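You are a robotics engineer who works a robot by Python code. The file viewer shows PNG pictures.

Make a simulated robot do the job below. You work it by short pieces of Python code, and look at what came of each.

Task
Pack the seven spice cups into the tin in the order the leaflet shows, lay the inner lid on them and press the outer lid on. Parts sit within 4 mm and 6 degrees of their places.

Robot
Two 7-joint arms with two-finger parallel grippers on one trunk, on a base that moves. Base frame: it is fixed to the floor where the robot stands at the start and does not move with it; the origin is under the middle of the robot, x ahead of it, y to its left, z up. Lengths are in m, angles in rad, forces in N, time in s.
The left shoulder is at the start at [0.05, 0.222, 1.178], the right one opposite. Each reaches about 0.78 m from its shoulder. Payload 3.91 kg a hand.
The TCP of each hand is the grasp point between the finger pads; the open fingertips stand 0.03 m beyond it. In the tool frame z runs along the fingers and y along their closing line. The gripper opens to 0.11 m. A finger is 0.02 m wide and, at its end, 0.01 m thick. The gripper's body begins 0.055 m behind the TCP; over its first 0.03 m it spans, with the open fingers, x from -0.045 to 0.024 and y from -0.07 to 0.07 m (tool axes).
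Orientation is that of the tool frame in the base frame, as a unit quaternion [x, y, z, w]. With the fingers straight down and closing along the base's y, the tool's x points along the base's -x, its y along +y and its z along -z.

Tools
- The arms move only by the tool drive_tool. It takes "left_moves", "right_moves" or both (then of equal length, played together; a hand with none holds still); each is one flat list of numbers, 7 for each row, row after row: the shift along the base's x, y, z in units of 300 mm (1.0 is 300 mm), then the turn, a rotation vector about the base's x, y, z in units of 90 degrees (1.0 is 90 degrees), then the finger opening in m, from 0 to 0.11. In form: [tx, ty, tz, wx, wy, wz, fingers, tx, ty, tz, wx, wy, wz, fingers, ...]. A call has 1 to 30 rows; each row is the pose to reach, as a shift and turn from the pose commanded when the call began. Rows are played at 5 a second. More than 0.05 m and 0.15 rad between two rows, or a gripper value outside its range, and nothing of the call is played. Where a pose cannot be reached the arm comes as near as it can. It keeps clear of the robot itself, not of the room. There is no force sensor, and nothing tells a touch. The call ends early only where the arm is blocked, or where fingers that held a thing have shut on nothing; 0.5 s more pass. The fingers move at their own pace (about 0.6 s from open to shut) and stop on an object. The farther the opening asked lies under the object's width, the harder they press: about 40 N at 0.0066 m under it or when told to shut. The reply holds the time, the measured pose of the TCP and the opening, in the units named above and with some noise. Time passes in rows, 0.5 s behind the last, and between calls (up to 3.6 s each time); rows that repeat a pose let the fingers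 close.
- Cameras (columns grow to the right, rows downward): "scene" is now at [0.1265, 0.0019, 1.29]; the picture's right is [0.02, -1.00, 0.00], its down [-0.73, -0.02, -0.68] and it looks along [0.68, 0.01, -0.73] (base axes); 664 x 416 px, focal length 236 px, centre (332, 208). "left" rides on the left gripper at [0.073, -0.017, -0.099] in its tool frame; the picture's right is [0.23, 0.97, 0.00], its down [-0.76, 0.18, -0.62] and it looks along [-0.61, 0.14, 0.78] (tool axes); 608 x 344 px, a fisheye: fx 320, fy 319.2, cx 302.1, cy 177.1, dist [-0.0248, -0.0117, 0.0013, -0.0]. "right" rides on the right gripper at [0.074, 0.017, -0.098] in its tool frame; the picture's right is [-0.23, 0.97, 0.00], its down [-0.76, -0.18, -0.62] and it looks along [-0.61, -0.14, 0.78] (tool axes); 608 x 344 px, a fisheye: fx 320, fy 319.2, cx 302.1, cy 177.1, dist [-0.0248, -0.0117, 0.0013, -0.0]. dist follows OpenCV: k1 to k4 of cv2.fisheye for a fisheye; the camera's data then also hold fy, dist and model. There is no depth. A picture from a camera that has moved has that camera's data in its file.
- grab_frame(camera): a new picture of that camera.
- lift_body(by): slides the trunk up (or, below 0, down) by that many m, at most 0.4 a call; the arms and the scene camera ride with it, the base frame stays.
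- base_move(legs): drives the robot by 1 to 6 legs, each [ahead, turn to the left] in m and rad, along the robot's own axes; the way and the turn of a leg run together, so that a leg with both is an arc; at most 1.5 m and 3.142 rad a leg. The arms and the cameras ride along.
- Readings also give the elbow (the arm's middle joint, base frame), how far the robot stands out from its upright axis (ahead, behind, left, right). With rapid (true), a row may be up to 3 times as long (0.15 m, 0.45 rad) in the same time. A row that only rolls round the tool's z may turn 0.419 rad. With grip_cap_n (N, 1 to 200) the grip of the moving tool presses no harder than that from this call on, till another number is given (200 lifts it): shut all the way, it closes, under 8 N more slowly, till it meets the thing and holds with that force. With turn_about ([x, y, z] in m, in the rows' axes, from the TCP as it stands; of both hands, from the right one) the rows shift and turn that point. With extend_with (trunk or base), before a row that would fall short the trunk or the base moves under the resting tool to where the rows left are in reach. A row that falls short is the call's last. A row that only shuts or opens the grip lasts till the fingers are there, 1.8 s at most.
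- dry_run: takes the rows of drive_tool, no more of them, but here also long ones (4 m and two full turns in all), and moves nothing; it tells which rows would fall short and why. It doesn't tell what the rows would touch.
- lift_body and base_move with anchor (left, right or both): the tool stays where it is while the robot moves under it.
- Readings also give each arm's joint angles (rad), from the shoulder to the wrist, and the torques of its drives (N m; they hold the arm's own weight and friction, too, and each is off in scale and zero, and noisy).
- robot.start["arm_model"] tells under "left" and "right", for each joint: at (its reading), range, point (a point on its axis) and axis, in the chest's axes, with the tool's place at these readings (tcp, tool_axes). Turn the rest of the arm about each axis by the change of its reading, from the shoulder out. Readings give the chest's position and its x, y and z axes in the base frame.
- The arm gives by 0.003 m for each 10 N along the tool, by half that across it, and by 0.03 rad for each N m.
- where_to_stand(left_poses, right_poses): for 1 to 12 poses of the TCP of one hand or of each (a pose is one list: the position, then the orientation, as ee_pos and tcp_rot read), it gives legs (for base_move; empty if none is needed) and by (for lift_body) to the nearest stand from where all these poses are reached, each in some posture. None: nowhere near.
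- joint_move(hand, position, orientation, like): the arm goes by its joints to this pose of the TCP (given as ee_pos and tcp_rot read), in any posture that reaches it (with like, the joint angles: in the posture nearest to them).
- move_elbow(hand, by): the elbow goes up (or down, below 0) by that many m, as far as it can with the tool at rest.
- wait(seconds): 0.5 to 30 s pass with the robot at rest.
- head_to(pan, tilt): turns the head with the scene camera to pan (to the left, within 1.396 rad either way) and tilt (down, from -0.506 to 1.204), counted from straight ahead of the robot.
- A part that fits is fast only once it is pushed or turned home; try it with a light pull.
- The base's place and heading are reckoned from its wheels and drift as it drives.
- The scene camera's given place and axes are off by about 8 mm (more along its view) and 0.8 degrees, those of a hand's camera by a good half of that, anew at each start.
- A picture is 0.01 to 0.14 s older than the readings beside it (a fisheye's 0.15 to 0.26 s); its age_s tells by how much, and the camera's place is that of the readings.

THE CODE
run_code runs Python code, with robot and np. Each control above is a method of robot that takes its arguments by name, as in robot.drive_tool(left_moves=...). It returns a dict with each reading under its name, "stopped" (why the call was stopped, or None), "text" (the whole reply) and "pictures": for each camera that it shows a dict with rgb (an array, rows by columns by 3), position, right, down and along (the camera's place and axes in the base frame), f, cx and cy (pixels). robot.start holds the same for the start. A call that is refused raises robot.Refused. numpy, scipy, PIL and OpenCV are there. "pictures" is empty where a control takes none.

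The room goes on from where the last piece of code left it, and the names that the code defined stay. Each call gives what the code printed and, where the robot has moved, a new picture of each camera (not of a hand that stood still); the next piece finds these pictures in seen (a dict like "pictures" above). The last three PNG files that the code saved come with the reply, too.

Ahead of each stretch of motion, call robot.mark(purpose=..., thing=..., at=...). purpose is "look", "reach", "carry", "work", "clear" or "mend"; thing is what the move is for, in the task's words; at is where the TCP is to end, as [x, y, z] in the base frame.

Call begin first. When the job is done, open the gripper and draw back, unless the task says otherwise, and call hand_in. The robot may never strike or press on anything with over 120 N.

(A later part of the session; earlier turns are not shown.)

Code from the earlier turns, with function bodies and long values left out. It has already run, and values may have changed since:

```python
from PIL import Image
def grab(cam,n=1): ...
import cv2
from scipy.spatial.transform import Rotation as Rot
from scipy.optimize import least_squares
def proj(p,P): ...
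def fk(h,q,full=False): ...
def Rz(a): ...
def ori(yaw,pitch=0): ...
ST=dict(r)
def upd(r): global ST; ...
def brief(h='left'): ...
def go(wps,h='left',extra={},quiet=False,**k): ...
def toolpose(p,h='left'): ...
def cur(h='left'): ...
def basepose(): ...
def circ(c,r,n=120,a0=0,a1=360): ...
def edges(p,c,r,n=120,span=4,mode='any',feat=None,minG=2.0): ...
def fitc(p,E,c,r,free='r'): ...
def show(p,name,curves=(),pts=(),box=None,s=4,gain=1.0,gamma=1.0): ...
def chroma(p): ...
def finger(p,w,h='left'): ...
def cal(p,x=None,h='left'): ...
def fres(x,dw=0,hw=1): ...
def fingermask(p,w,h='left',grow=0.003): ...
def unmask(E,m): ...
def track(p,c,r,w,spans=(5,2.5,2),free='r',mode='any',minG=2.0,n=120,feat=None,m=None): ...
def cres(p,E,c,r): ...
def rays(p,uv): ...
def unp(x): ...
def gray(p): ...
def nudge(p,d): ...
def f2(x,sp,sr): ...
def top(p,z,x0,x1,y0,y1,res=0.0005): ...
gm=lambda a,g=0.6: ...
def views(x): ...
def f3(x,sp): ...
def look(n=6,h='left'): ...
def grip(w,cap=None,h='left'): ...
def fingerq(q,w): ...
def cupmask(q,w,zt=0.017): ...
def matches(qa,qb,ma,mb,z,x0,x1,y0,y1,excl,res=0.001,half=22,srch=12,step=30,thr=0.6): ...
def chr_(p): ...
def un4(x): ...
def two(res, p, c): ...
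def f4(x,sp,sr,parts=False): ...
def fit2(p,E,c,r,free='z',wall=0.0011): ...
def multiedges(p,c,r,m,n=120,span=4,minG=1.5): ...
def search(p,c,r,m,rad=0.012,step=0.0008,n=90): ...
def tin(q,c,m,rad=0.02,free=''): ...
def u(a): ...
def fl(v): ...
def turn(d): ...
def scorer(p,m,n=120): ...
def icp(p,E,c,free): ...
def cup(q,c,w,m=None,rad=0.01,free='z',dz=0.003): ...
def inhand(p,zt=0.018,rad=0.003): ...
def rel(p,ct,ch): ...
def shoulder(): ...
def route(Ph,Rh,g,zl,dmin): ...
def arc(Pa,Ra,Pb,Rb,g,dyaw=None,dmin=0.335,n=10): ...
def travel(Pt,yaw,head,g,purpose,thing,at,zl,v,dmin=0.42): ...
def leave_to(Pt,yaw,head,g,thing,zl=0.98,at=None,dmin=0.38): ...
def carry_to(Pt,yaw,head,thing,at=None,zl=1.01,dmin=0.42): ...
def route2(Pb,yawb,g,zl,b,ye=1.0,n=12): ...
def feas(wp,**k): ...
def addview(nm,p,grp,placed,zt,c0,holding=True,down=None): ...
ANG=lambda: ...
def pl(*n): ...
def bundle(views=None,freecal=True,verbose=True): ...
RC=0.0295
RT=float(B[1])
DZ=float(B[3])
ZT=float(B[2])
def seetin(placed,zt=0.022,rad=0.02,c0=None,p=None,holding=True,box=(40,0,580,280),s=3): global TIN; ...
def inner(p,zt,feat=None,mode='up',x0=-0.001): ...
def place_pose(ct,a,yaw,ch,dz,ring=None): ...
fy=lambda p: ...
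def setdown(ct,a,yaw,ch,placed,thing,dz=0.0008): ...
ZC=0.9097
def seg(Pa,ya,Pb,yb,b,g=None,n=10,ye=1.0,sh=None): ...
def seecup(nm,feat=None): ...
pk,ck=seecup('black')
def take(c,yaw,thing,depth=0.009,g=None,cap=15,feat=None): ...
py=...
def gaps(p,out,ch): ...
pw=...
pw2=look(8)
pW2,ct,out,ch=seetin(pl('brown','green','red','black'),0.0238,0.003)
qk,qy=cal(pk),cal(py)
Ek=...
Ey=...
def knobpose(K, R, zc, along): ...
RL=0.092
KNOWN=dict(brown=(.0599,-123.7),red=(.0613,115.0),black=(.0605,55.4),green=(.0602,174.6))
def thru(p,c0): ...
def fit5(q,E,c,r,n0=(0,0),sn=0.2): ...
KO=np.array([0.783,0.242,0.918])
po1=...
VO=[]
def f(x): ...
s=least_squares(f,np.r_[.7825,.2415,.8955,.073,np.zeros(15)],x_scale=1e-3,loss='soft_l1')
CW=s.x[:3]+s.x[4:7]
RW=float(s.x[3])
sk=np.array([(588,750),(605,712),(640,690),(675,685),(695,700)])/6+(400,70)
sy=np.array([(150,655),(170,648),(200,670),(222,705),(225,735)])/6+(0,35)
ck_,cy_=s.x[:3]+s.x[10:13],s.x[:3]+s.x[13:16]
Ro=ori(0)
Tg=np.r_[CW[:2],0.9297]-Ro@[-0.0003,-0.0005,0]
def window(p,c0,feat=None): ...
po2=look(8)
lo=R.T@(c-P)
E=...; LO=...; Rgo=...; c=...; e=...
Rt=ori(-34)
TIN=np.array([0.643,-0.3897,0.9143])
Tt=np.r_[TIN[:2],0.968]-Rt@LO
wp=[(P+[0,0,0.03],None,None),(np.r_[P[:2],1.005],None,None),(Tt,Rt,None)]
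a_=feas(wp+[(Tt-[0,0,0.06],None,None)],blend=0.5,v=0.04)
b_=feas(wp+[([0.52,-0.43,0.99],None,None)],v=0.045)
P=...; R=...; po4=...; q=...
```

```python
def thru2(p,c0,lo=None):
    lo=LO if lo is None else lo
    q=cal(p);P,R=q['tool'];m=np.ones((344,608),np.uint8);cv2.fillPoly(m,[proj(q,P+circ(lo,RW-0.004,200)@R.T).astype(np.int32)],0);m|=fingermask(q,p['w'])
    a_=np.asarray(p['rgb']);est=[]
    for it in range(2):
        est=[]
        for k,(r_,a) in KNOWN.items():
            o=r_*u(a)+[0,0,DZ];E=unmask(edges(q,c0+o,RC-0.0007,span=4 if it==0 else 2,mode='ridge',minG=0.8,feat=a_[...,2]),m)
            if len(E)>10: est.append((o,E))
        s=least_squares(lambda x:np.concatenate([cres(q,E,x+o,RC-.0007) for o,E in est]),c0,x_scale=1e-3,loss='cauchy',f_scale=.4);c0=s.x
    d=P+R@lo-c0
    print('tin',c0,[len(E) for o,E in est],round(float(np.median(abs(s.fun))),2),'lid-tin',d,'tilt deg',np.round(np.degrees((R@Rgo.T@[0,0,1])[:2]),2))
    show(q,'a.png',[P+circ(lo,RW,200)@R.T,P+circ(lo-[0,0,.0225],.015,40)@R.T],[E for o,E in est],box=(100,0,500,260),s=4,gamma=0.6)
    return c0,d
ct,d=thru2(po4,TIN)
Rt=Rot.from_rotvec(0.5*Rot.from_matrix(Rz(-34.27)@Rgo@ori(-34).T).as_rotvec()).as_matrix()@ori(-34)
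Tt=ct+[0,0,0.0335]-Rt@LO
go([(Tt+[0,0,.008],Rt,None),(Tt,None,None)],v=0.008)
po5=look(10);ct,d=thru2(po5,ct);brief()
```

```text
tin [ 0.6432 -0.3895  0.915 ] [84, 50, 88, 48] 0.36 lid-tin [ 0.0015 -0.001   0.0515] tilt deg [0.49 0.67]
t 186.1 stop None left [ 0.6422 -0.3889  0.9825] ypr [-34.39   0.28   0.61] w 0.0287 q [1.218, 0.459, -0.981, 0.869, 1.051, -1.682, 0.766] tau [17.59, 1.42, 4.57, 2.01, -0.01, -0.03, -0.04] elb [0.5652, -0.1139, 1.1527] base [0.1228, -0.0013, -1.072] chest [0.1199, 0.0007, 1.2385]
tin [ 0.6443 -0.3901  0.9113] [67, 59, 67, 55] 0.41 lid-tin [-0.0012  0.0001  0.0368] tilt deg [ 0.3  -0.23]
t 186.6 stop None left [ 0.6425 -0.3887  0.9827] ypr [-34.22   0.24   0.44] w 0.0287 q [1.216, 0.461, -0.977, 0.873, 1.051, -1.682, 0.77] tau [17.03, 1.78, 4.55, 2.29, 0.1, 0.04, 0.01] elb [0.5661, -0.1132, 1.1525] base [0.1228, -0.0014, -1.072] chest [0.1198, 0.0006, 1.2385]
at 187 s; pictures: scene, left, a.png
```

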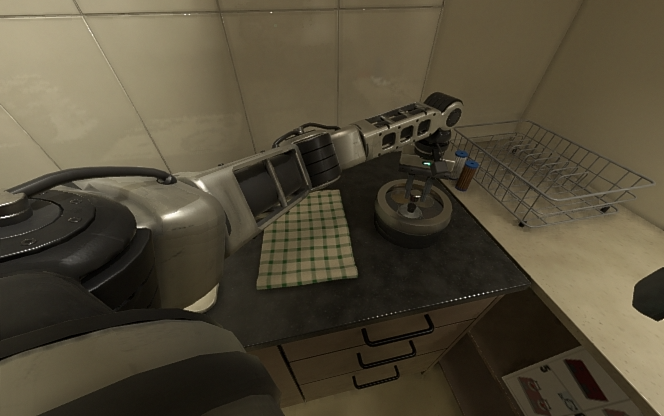

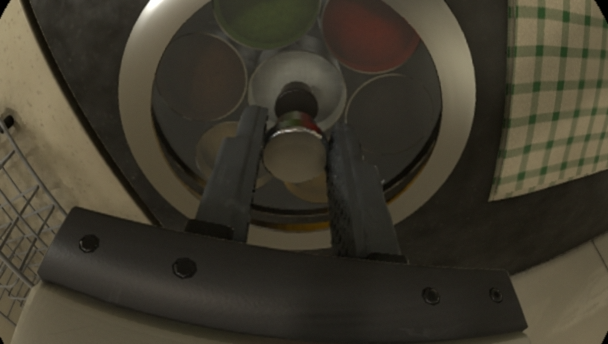

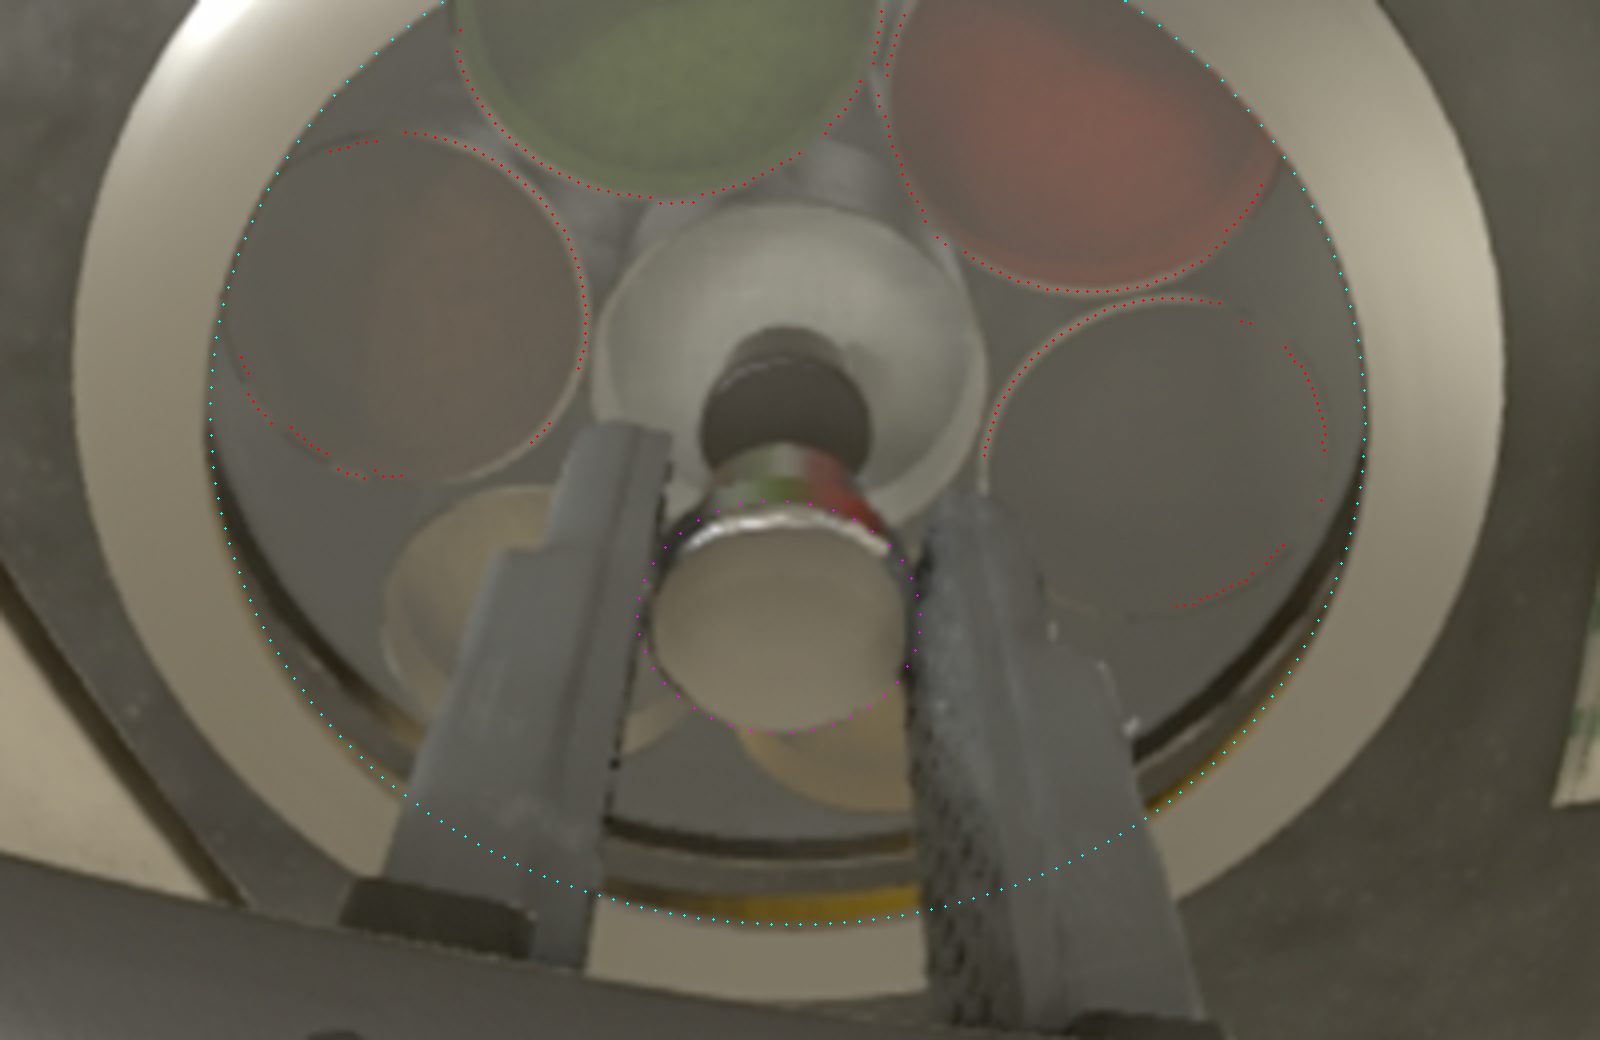

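```python
def thru3(p,c0,fixz=False,lo=None,pic=True):
    lo=LO if lo is None else lo
    q=cal(p);P,R=q['tool'];m=np.ones((344,608),np.uint8);cv2.fillPoly(m,[proj(q,P+circ(lo+[0.002,0,0],RW-0.004,200)@R.T).astype(np.int32)],0);m|=fingermask(q,p['w'],grow=.002)
    cv2.fillConvexPoly(m,cv2.convexHull(proj(q,P+np.r_[circ(lo,.012,24),circ(lo-[0,0,.0225],.017,24)]@R.T).astype(np.int32)),1)
    a_=np.asarray(p['rgb']);c0=np.array(c0,float)
    mod=[(k,r_*u(a)+[0,0,DZ],RC-.0007,'ridge',a_[...,2],120) for k,(r_,a) in KNOWN.items()]+[('ilid',np.array([0,-.0004,-.0045]),RL,'down',a_,240),('knob',np.array([0,-.0004,.0105]),.0119,'up',a_,48)]
    for it,sp in enumerate((4,2.5,1.8)):
        est=[(k,o,r_,unmask(edges(q,c0+o,r_,n=n,span=sp,mode=md,minG=1.0,feat=ft),m)) for k,o,r_,md,ft,n in mod];est=[e for e in est if len(e[3])>8]
        F=lambda x:[cres(q,E,np.r_[x[:2],c0[2] if fixz else x[2]]+o,r_) for k,o,r_,E in est]
        s=least_squares(lambda x:np.concatenate(F(x)),c0,x_scale=1e-3,loss='soft_l1',f_scale=.5);c0=np.r_[s.x[:2],c0[2] if fixz else s.x[2]]
    d=P+R@lo-c0
    print('tin',c0,'lid-tin',d,[(e[0],len(r_),round(float(np.median(abs(r_))),2)) for e,r_ in zip(est,F(c0))])
    if pic: show(q,'a.png',[circ(c0+o,r_,n) for k,o,r_,md,ft,n in mod]+[P+circ(lo,RW,200)@R.T],[],box=(140,0,460,250),s=5,gamma=0.6)
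    return c0,d
for p in(po4,po5):
    thru3(p,TIN,True);ct,d=thru3(p,TIN)
qa,qb=cal(pW2),cal(po5)
M=matches(qa,qb,cupmask(qa,.058),fingermask(qb,.03),0.87,0.5,0.9,-0.25,0.05,lambda X:X[1]<-0.19,half=14,srch=8,step=25,thr=0.7)
print(len(M),'cloth shift mm (pW2->po5)',-np.median([m[4] for m in M],0) if M else None)
```

```text
tin [ 0.6433 -0.3895  0.9143] lid-tin [ 0.0013 -0.001   0.0522] [('brown', 82, 0.54), ('red', 53, 0.4), ('black', 91, 0.41), ('green', 45, 0.31), ('ilid', 72, 0.13), ('knob', 41, 0.39)]
tin [ 0.6432 -0.3895  0.9146] lid-tin [ 0.0014 -0.001   0.052 ] [('brown', 84, 0.59), ('red', 51, 0.4), ('black', 91, 0.36), ('green', 45, 0.33), ('ilid', 72, 0.19), ('knob', 41, 0.35)]
tin [ 0.6432 -0.3896  0.9143] lid-tin [-0.     -0.0004  0.0337] [('brown', 60, 0.46), ('red', 54, 0.59), ('black', 48, 0.37), ('green', 51, 0.37), ('ilid', 51, 0.6), ('knob', 27, 0.56)]
tin [ 0.6439 -0.3899  0.9128] lid-tin [-0.0007 -0.0001  0.0352] [('brown', 71, 0.48), ('red', 55, 0.3), ('black', 58, 0.65), ('green', 55, 0.28), ('ilid', 51, 0.41), ('knob', 25, 0.58)]
24 cloth shift mm (pW2->po5) [0.7542 0.445 ]
at 187 s; pictures: a.png
```

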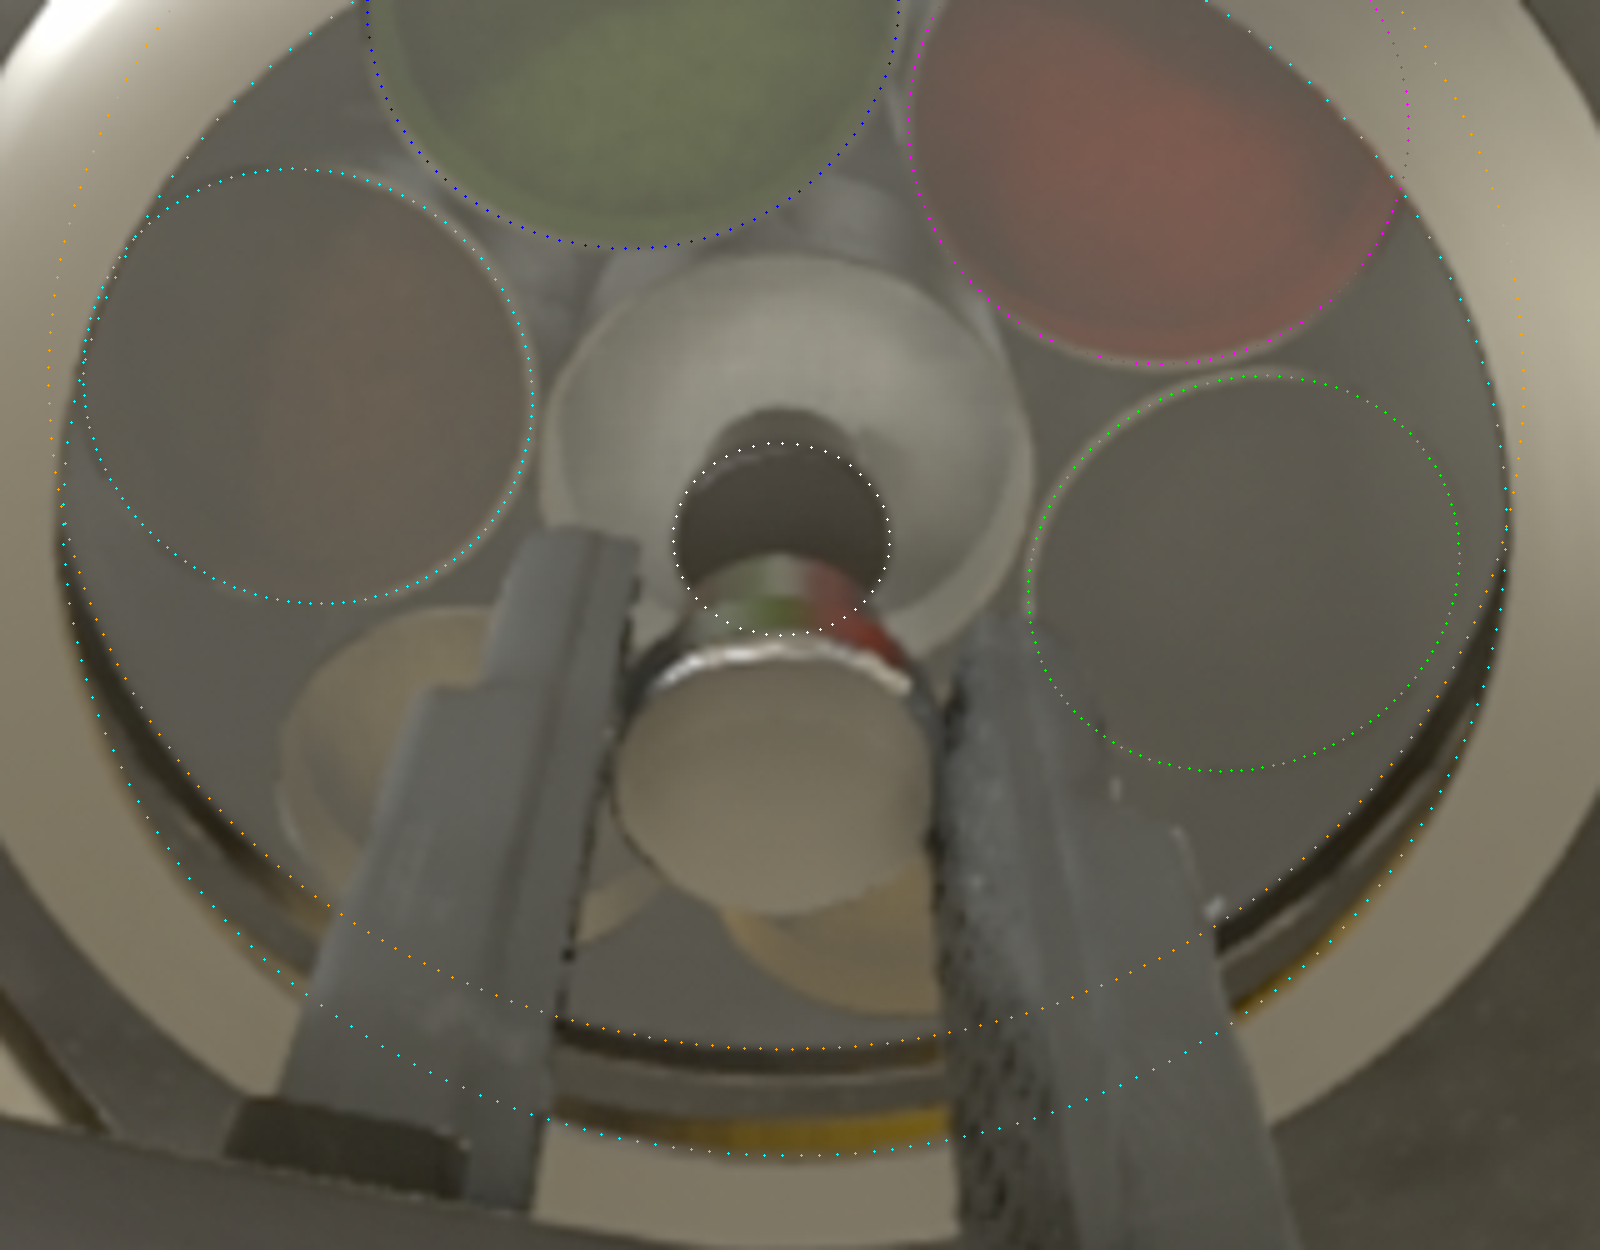

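```python
P,R=cur();sh=np.array([0.0003,0.0003,0]);Z0=P[2];cmd=0
def force(): return (17.1-ST['left_joint torques'][0])/0.545
robot.mark(purpose="carry",thing="outer lid",at=fl(P+sh-[0,0,0.011]))
go([(P+sh-[0,0,0.002],None,None),(P+sh-[0,0,0.011],None,None)],v=0.004);cmd=-0.011
po6=look(10);brief();print('F',force(),'moved',cur()[0][2]-Z0,'cmd',cmd);thru3(po6,TIN,True);ct,d=thru3(po6,TIN)
```

```text
t 187.7 stop None left [ 0.6422 -0.3886  0.9733] ypr [-34.12   0.25   0.36] w 0.0287 q [1.201, 0.457, -0.979, 0.86, 1.045, -1.662, 0.764] tau [17.09, 1.01, 4.74, 2.12, 0.1, 0.13, -0.08] elb [0.5653, -0.1114, 1.1482] base [0.1228, -0.0014, -1.072] chest [0.1198, 0.0006, 1.2385]
t 188.2 stop None left [ 0.6422 -0.3888  0.9731] ypr [-34.14   0.24   0.34] w 0.0287 q [1.201, 0.456, -0.979, 0.86, 1.045, -1.66, 0.764] tau [16.77, 0.98, 4.61, 2.0, 0.05, 0.12, -0.06] elb [0.5653, -0.1114, 1.1482] base [0.1228, -0.0014, -1.072] chest [0.1198, 0.0006, 1.2385]
F 0.6055045871559667 moved -0.009633133247713421 cmd -0.011
tin [ 0.6431 -0.3901  0.9143] lid-tin [-0.0002  0.      0.0241] [('brown', 63, 0.4), ('red', 57, 0.44), ('black', 47, 0.43), ('green', 49, 0.33), ('ilid', 21, 0.42), ('knob', 20, 0.78)]
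tin [ 0.6435 -0.3903  0.9132] lid-tin [-0.0006  0.0002  0.0252] [('brown', 69, 0.33), ('red', 59, 0.36), ('black', 53, 0.5), ('green', 48, 0.29), ('ilid', 21, 0.5), ('knob', 20, 0.83)]
at 188 s; pictures: scene, left, a.png
```

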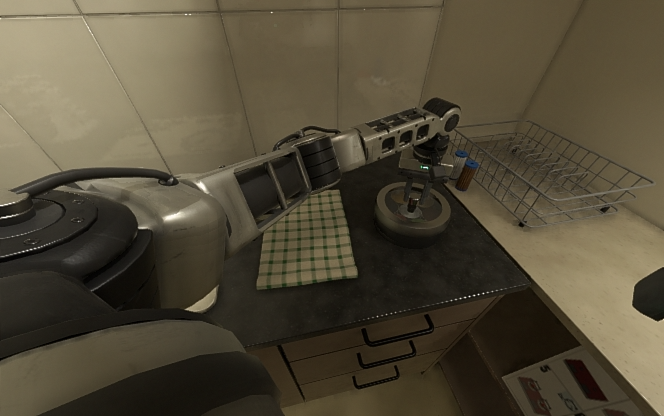

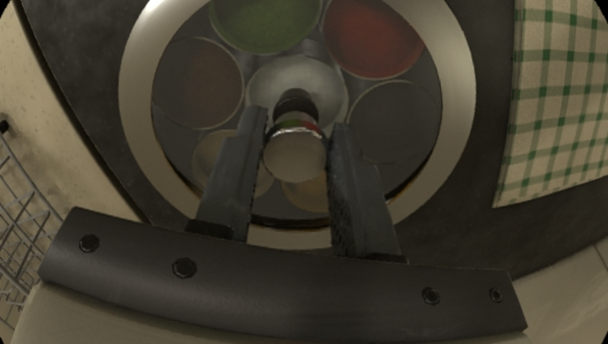

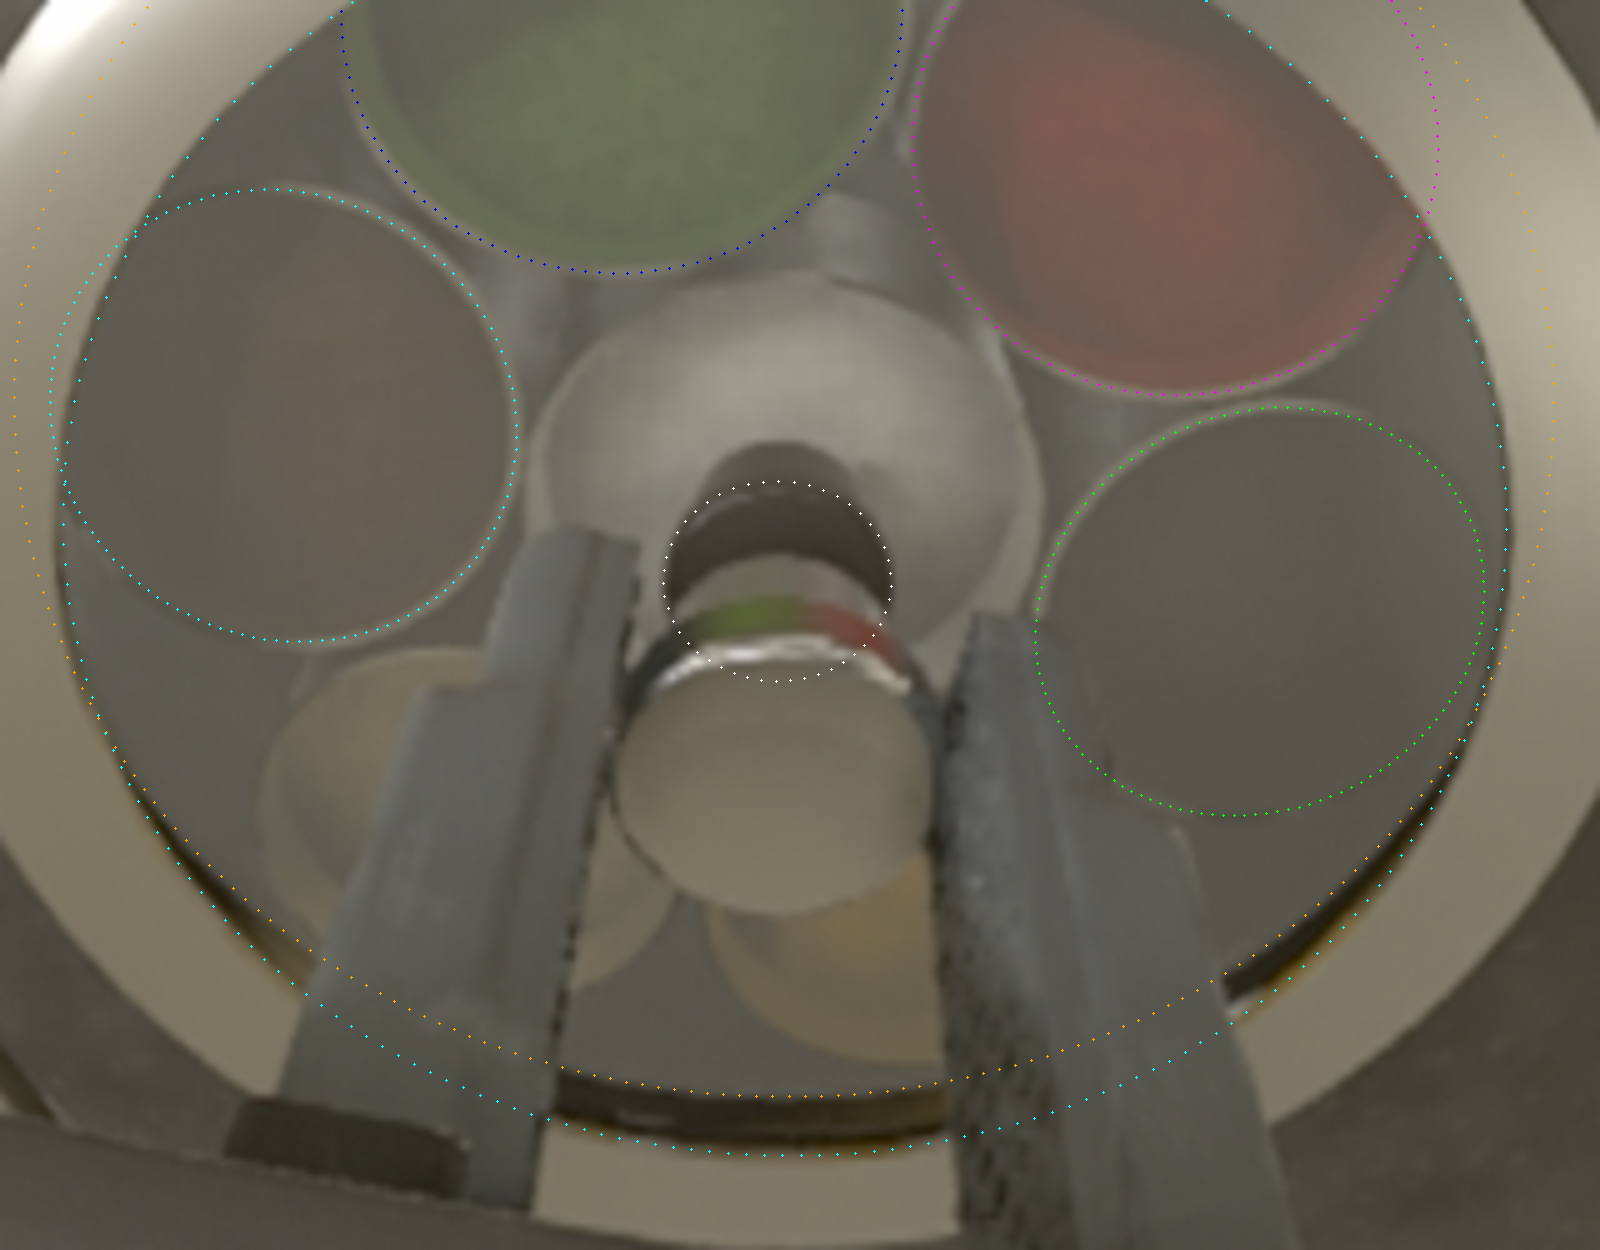

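```python
def push(dz,n=4):
    global cmd
    rows_=[]
    for s_ in np.linspace(0,1,n+1)[1:]: rows_+=[0,0,float(dz*s_/0.3),0,0,0,0.0]
    r=upd(robot.drive_tool(left_moves=rows_));cmd+=dz
    if r['stopped']: print(r['text'])
    p=look(8);brief();print('F %.1f'%force(),'moved %.1f'%((toolpose(p)[0][2]-Z0)*1e3),'cmd %.1f'%(cmd*1e3));return p
robot.mark(purpose="work",thing="outer lid",at=[0.6422,-0.3888,0.964])
po7=push(-0.012);ct,d=thru3(po7,TIN)
```

```text
t 189.7 stop None left [ 0.6415 -0.3888  0.9689] ypr [-34.26   0.09   0.4 ] w 0.0287 q [1.196, 0.45, -0.979, 0.848, 1.038, -1.649, 0.759] tau [10.88, 1.24, 2.14, 0.48, -0.1, 1.06, -0.05] elb [0.5642, -0.1129, 1.1485] base [0.1228, -0.0013, -1.072] chest [0.1197, 0.0018, 1.2388]
F 11.4 moved -13.8 cmd -23.0
tin [ 0.6437 -0.3904  0.913 ] lid-tin [-0.0014  0.0004  0.0213] [('brown', 62, 0.35), ('red', 58, 0.48), ('black', 52, 0.46), ('green', 55, 0.48), ('ilid', 20, 0.42), ('knob', 19, 0.7)]
at 190 s; pictures: scene, left, a.png
```

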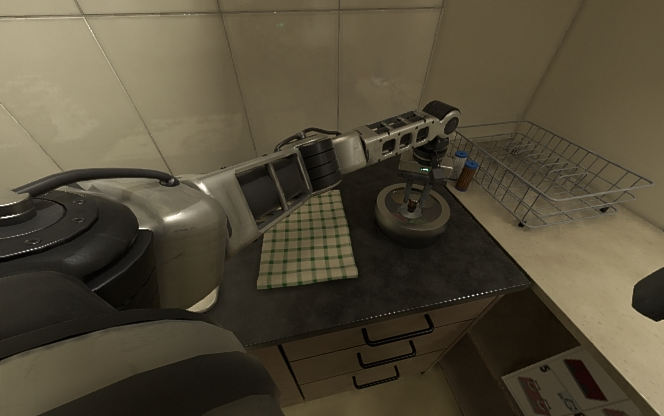

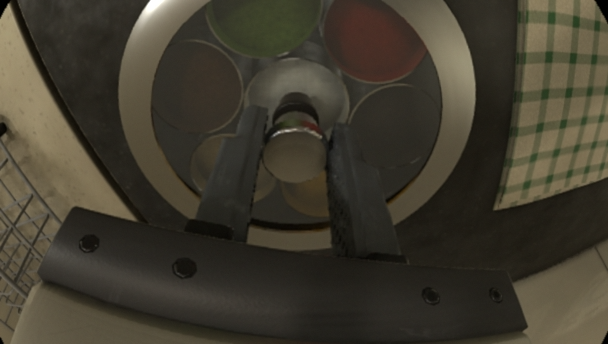

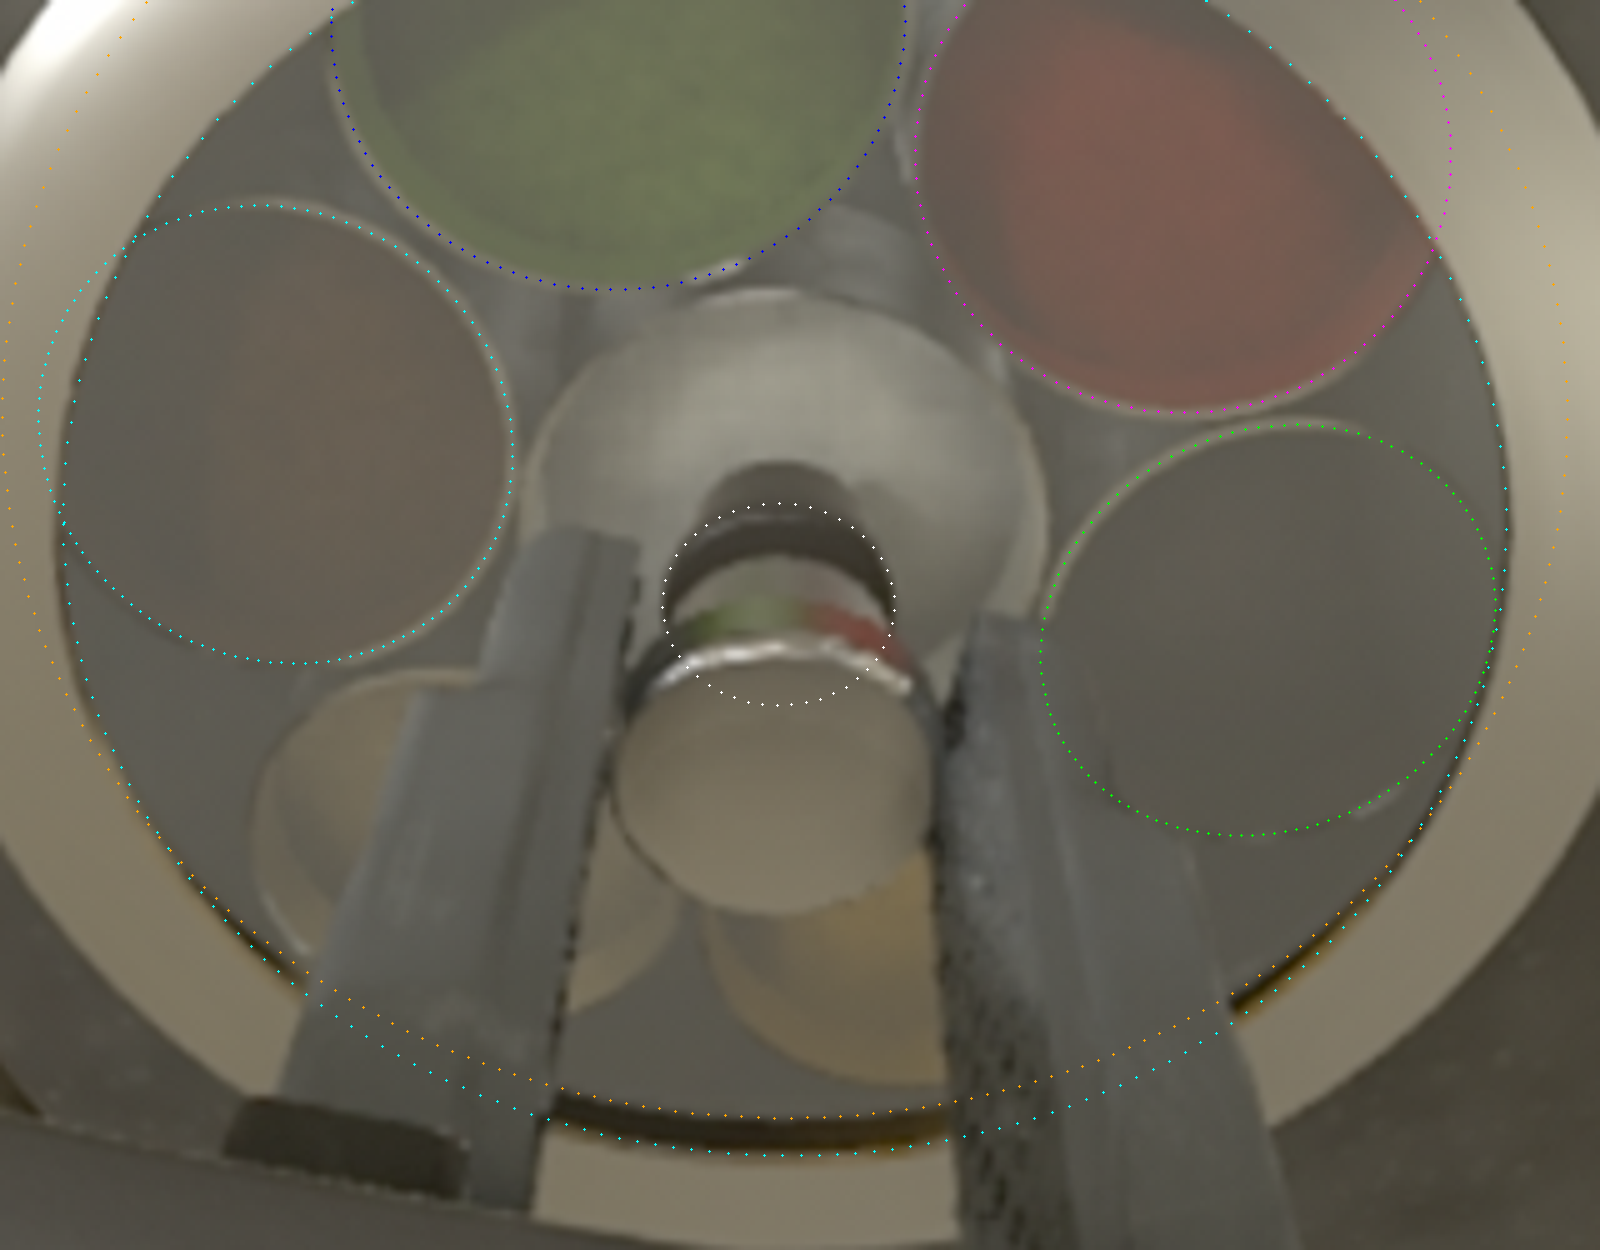

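```python
print(cmd, Z0, cur())
```

```text
-0.023 0.982720259246293 (array([ 0.6415, -0.3888,  0.9689]), array([[-0.8265,  0.563 ,  0.0026],
       [ 0.563 ,  0.8264,  0.0067],
       [ 0.0016,  0.007 , -1.    ]]))
at 190 s; pictures: none, as the robot has not moved
```

```python
robot.mark(purpose="work",thing="outer lid",at=[0.6415,-0.3888,0.965])
p=push(-0.010); c,d=thru3(p,TIN)
```

```text
t 191.3 stop None left [ 0.6419 -0.3889  0.9698] ypr [-34.21  -0.34   0.37] w 0.0287 q [1.19, 0.449, -0.977, 0.848, 1.033, -1.642, 0.759] tau [3.94, -0.15, -0.47, -1.35, 0.07, 1.76, -0.03] elb [0.5641, -0.112, 1.1449] base [0.1228, -0.0013, -1.072] chest [0.1179, 0.0025, 1.2386]
F 24.1 moved -12.9 cmd -33.0
tin [ 0.6447 -0.3912  0.915 ] lid-tin [-0.0018  0.0008  0.0201] [('brown', 61, 0.43), ('red', 56, 0.43), ('black', 48, 0.51), ('green', 50, 0.34), ('ilid', 14, 0.39), ('knob', 16, 1.11)]
at 191 s; pictures: scene, a.png
```

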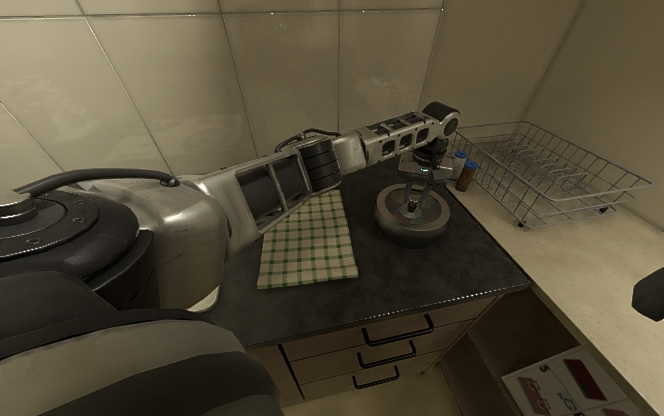

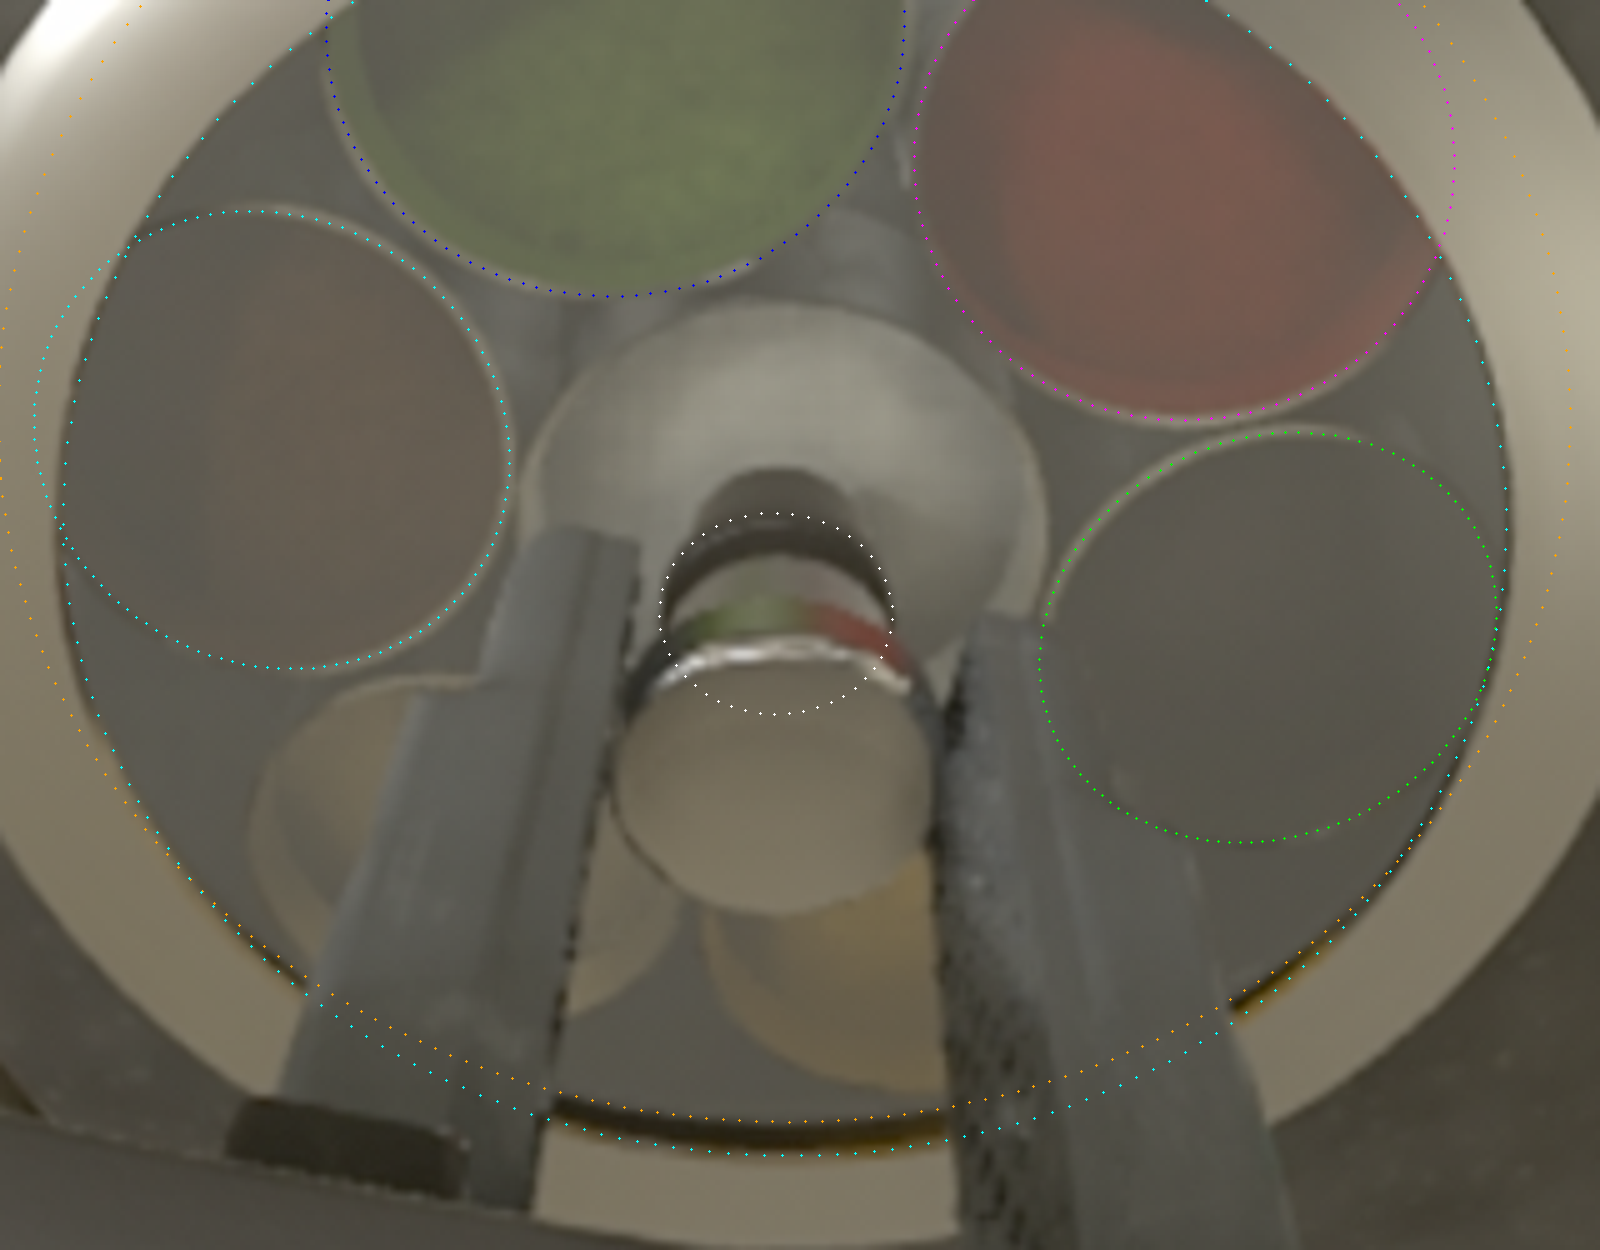

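```python
print(ST['text'])
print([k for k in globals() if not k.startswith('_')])
w=window(p,toolpose(p)[0]+toolpose(p)[1]@LO);print(w[0],w[2], toolpose(p)[0], LO)
```

```text
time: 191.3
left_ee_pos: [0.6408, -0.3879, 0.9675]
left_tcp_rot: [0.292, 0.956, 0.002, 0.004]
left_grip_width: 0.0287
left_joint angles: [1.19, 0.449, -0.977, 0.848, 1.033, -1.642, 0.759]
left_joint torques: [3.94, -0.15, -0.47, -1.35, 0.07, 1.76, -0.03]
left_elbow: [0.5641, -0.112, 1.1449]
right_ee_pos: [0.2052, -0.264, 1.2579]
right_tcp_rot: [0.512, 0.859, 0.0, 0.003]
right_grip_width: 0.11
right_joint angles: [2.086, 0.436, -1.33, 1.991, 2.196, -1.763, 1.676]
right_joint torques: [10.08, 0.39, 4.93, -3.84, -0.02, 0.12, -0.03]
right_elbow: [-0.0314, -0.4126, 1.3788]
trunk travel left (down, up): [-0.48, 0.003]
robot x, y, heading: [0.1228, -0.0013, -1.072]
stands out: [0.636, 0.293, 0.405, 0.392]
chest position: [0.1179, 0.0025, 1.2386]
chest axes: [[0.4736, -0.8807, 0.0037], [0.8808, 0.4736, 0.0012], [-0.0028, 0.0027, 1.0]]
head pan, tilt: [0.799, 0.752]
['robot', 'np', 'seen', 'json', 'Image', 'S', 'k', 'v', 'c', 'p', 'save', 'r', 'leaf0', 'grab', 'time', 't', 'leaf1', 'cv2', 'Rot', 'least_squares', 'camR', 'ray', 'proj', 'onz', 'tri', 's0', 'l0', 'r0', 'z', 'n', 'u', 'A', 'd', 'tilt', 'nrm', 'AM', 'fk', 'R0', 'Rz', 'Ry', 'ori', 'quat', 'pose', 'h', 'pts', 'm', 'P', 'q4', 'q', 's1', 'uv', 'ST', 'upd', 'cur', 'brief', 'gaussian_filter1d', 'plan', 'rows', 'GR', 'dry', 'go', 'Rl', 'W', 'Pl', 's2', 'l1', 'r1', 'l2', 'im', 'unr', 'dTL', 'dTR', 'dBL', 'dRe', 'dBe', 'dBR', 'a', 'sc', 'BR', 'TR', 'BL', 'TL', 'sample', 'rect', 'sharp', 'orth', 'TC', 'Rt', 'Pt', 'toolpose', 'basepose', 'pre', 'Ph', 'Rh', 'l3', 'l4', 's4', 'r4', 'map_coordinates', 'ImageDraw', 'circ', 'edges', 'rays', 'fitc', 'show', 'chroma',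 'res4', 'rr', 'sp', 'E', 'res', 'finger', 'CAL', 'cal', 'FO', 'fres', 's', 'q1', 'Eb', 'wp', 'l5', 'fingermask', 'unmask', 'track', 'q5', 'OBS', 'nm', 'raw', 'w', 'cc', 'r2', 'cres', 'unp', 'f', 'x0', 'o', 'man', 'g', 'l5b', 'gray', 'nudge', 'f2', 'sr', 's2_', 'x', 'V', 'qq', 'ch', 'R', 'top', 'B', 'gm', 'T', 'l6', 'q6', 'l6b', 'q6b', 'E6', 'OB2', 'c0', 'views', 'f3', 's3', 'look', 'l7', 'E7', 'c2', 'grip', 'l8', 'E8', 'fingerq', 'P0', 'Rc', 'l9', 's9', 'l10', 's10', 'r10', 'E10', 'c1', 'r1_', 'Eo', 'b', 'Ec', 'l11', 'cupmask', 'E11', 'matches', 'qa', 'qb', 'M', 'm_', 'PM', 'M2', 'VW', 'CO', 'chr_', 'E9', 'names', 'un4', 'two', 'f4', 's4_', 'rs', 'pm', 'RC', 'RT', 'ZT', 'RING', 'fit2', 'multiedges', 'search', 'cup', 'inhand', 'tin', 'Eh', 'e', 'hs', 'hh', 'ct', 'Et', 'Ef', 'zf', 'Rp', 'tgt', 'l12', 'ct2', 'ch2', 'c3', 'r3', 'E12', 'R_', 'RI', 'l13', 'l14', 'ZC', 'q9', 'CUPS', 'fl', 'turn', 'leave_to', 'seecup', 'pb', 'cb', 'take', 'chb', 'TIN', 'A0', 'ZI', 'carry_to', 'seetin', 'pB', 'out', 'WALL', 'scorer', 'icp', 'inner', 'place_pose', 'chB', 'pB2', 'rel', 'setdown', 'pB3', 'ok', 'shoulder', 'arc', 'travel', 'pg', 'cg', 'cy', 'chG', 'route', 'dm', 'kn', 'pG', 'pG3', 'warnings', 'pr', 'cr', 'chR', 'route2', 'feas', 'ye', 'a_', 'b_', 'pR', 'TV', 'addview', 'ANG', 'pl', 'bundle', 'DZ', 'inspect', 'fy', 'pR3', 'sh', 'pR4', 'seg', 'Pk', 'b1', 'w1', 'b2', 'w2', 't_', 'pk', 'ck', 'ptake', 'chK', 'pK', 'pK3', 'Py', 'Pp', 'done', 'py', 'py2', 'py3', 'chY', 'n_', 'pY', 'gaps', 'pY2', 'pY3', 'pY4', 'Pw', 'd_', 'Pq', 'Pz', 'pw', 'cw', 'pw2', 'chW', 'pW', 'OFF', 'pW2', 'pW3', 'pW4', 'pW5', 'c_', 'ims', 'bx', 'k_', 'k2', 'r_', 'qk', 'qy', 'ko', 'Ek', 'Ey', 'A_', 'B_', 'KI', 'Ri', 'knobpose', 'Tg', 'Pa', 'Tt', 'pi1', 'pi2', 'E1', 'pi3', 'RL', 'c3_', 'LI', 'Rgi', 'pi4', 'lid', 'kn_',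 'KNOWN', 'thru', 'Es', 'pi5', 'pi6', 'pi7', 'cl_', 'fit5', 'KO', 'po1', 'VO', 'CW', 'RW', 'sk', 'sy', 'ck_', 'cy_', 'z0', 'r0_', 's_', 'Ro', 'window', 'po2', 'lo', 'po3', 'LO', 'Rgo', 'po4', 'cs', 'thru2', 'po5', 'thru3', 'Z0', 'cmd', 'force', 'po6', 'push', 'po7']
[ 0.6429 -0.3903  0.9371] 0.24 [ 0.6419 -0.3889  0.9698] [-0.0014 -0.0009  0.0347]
at 191 s; pictures: none, as the robot has not moved
```

```python
po8=p
for nm_,pp in (('po4',po4),('po5',po5),('po6',po6),('po7',po7),('po8',po8)):
    st=pp.get('st')
    if st: print(nm_,st['time'],st['left_ee_pos'],np.round(toolpose(pp)[0],4),st['left_joint angles'],st['left_joint torques'],st['chest position'],st['chest axes'][2],st['trunk travel left (down, up)'])
```

```text
po4 184.9 [0.6449, -0.3886, 0.9993] [ 0.644  -0.3887  1.0012] [1.239, 0.476, -0.97, 0.897, 1.065, -1.707, 0.782] [16.94, 1.67, 4.89, 2.34, 0.12, 0.04, -0.02] [0.1198, 0.0007, 1.2385] [0.0002, -0.0001, 1.0] [-0.48, 0.003]
po5 186.6 [0.6418, -0.3894, 0.9832] [ 0.6425 -0.3887  0.9827] [1.216, 0.461, -0.977, 0.873, 1.051, -1.682, 0.77] [17.03, 1.78, 4.55, 2.29, 0.1, 0.04, 0.01] [0.1198, 0.0006, 1.2385] [0.0001, -0.0002, 1.0] [-0.48, 0.003]
po6 188.2 [0.6425, -0.3878, 0.9731] [ 0.6422 -0.3888  0.9731] [1.201, 0.456, -0.979, 0.86, 1.045, -1.66, 0.764] [16.77, 0.98, 4.61, 2.0, 0.05, 0.12, -0.06] [0.1198, 0.0006, 1.2385] [0.0001, -0.0001, 1.0] [-0.48, 0.003]
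po7 189.7 [0.6416, -0.3879, 0.9693] [ 0.6415 -0.3888  0.9689] [1.196, 0.45, -0.979, 0.848, 1.038, -1.649, 0.759] [10.88, 1.24, 2.14, 0.48, -0.1, 1.06, -0.05] [0.1197, 0.0018, 1.2388] [-0.0014, 0.0013, 1.0] [-0.48, 0.003]
po8 191.3 [0.6408, -0.3879, 0.9675] [ 0.6419 -0.3889  0.9698] [1.19, 0.449, -0.977, 0.848, 1.033, -1.642, 0.759] [3.94, -0.15, -0.47, -1.35, 0.07, 1.76, -0.03] [0.1179, 0.0025, 1.2386] [-0.0028, 0.0027, 1.0] [-0.48, 0.003]
at 191 s; pictures: none, as the robot has not moved
```

```python
def wrench(st,ref):
    q_=np.array(st['left_joint angles']);P_,RT_=fk('left',q_);J=[]
    for i in range(7):
        dq=q_.copy();dq[i]+=1e-5;P2,R2=fk('left',dq)
        J.append(np.r_[(P2-P_)/1e-5,Rot.from_matrix(R2@RT_.T).as_rotvec()/1e-5])
    J=np.array(J);dt=np.array(st['left_joint torques'])-ref
    C=np.array(st['chest axes']).T
    f3=np.linalg.lstsq(J[:,:3],dt,rcond=None)[0]
    f6=np.linalg.lstsq(J,dt,rcond=None)[0]
    Pw_=np.array(st['chest position'])+C@P_
    print('F3',np.round(C@f3,1),'res',np.round(dt-J[:,:3]@f3,2),'F6',np.round(C@f6[:3],1),np.round(C@f6[3:],2),'fk',np.round(Pw_,4),'lever z',np.round(J[:,2],3))
REF=np.array(po5['st']['left_joint torques'])
for pp in (po5,po6,po7,po8): wrench(pp['st'],REF)
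```

```text
F3 [0. 0. 0.] res [0. 0. 0. 0. 0. 0. 0.] F6 [0. 0. 0.] [0. 0. 0.] fk [ 0.6416 -0.3888  0.9839] lever z [ 0.54   0.018  0.196  0.143 -0.    -0.001 -0.   ]
F3 [-0.2 -1.5 -1.2] res [ 0.06 -0.21  0.13 -0.38 -0.14 -0.19 -0.07] F6 [ 2.1 -5.4 -1.4] [ 0.88  0.46 -0.03] fk [ 0.6419 -0.3888  0.9734] lever z [ 0.54   0.019  0.193  0.145 -0.    -0.001 -0.   ]
F3 [  2.5  -4.7 -14.1] res [ 0.07  0.02 -0.24  0.04  0.06  0.04 -0.06] F6 [  2.6  -4.8 -14.1] [ 0.05 -0.05 -0.09] fk [ 0.6428 -0.3886  0.9705] lever z [ 0.541  0.02   0.191  0.146 -0.001 -0.001 -0.   ]
F3 [  3.   -8.5 -28.9] res [ 0.19 -0.04 -0.46 -0.1   0.13  0.02 -0.04] F6 [  4.  -10.4 -29. ] [ 0.46  0.08 -0.1 ] fk [ 0.6413 -0.3885  0.9687] lever z [ 0.541  0.02   0.19   0.147 -0.001 -0.001 -0.   ]
at 191 s; pictures: none, as the robot has not moved
```

```python
print(KO,CW,RT,RL,RW,TIN,ZT,ZC)
sN=grab('scene',12)
qs=cal(sN) if False else sN
uv=proj(qs,np.array([TIN]))[0];print(uv)
im=np.asarray(sN['rgb']).astype(np.float32)[165:260,360:465]
im=255*(im/im.max())**0.55
Image.fromarray(cv2.resize(im,None,fx=12,fy=12,interpolation=cv2.INTER_CUBIC).clip(0,255).astype(np.uint8)).save('a.png')
```

```text
[0.783 0.242 0.918] [0.7828 0.2408 0.8952] 0.09543523005665429 0.092 0.07288887684738343 [ 0.643  -0.3897  0.9143] 0.9143748869399474 0.9097
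[404.6041 203.5385]
at 191 s; pictures: a.png
```

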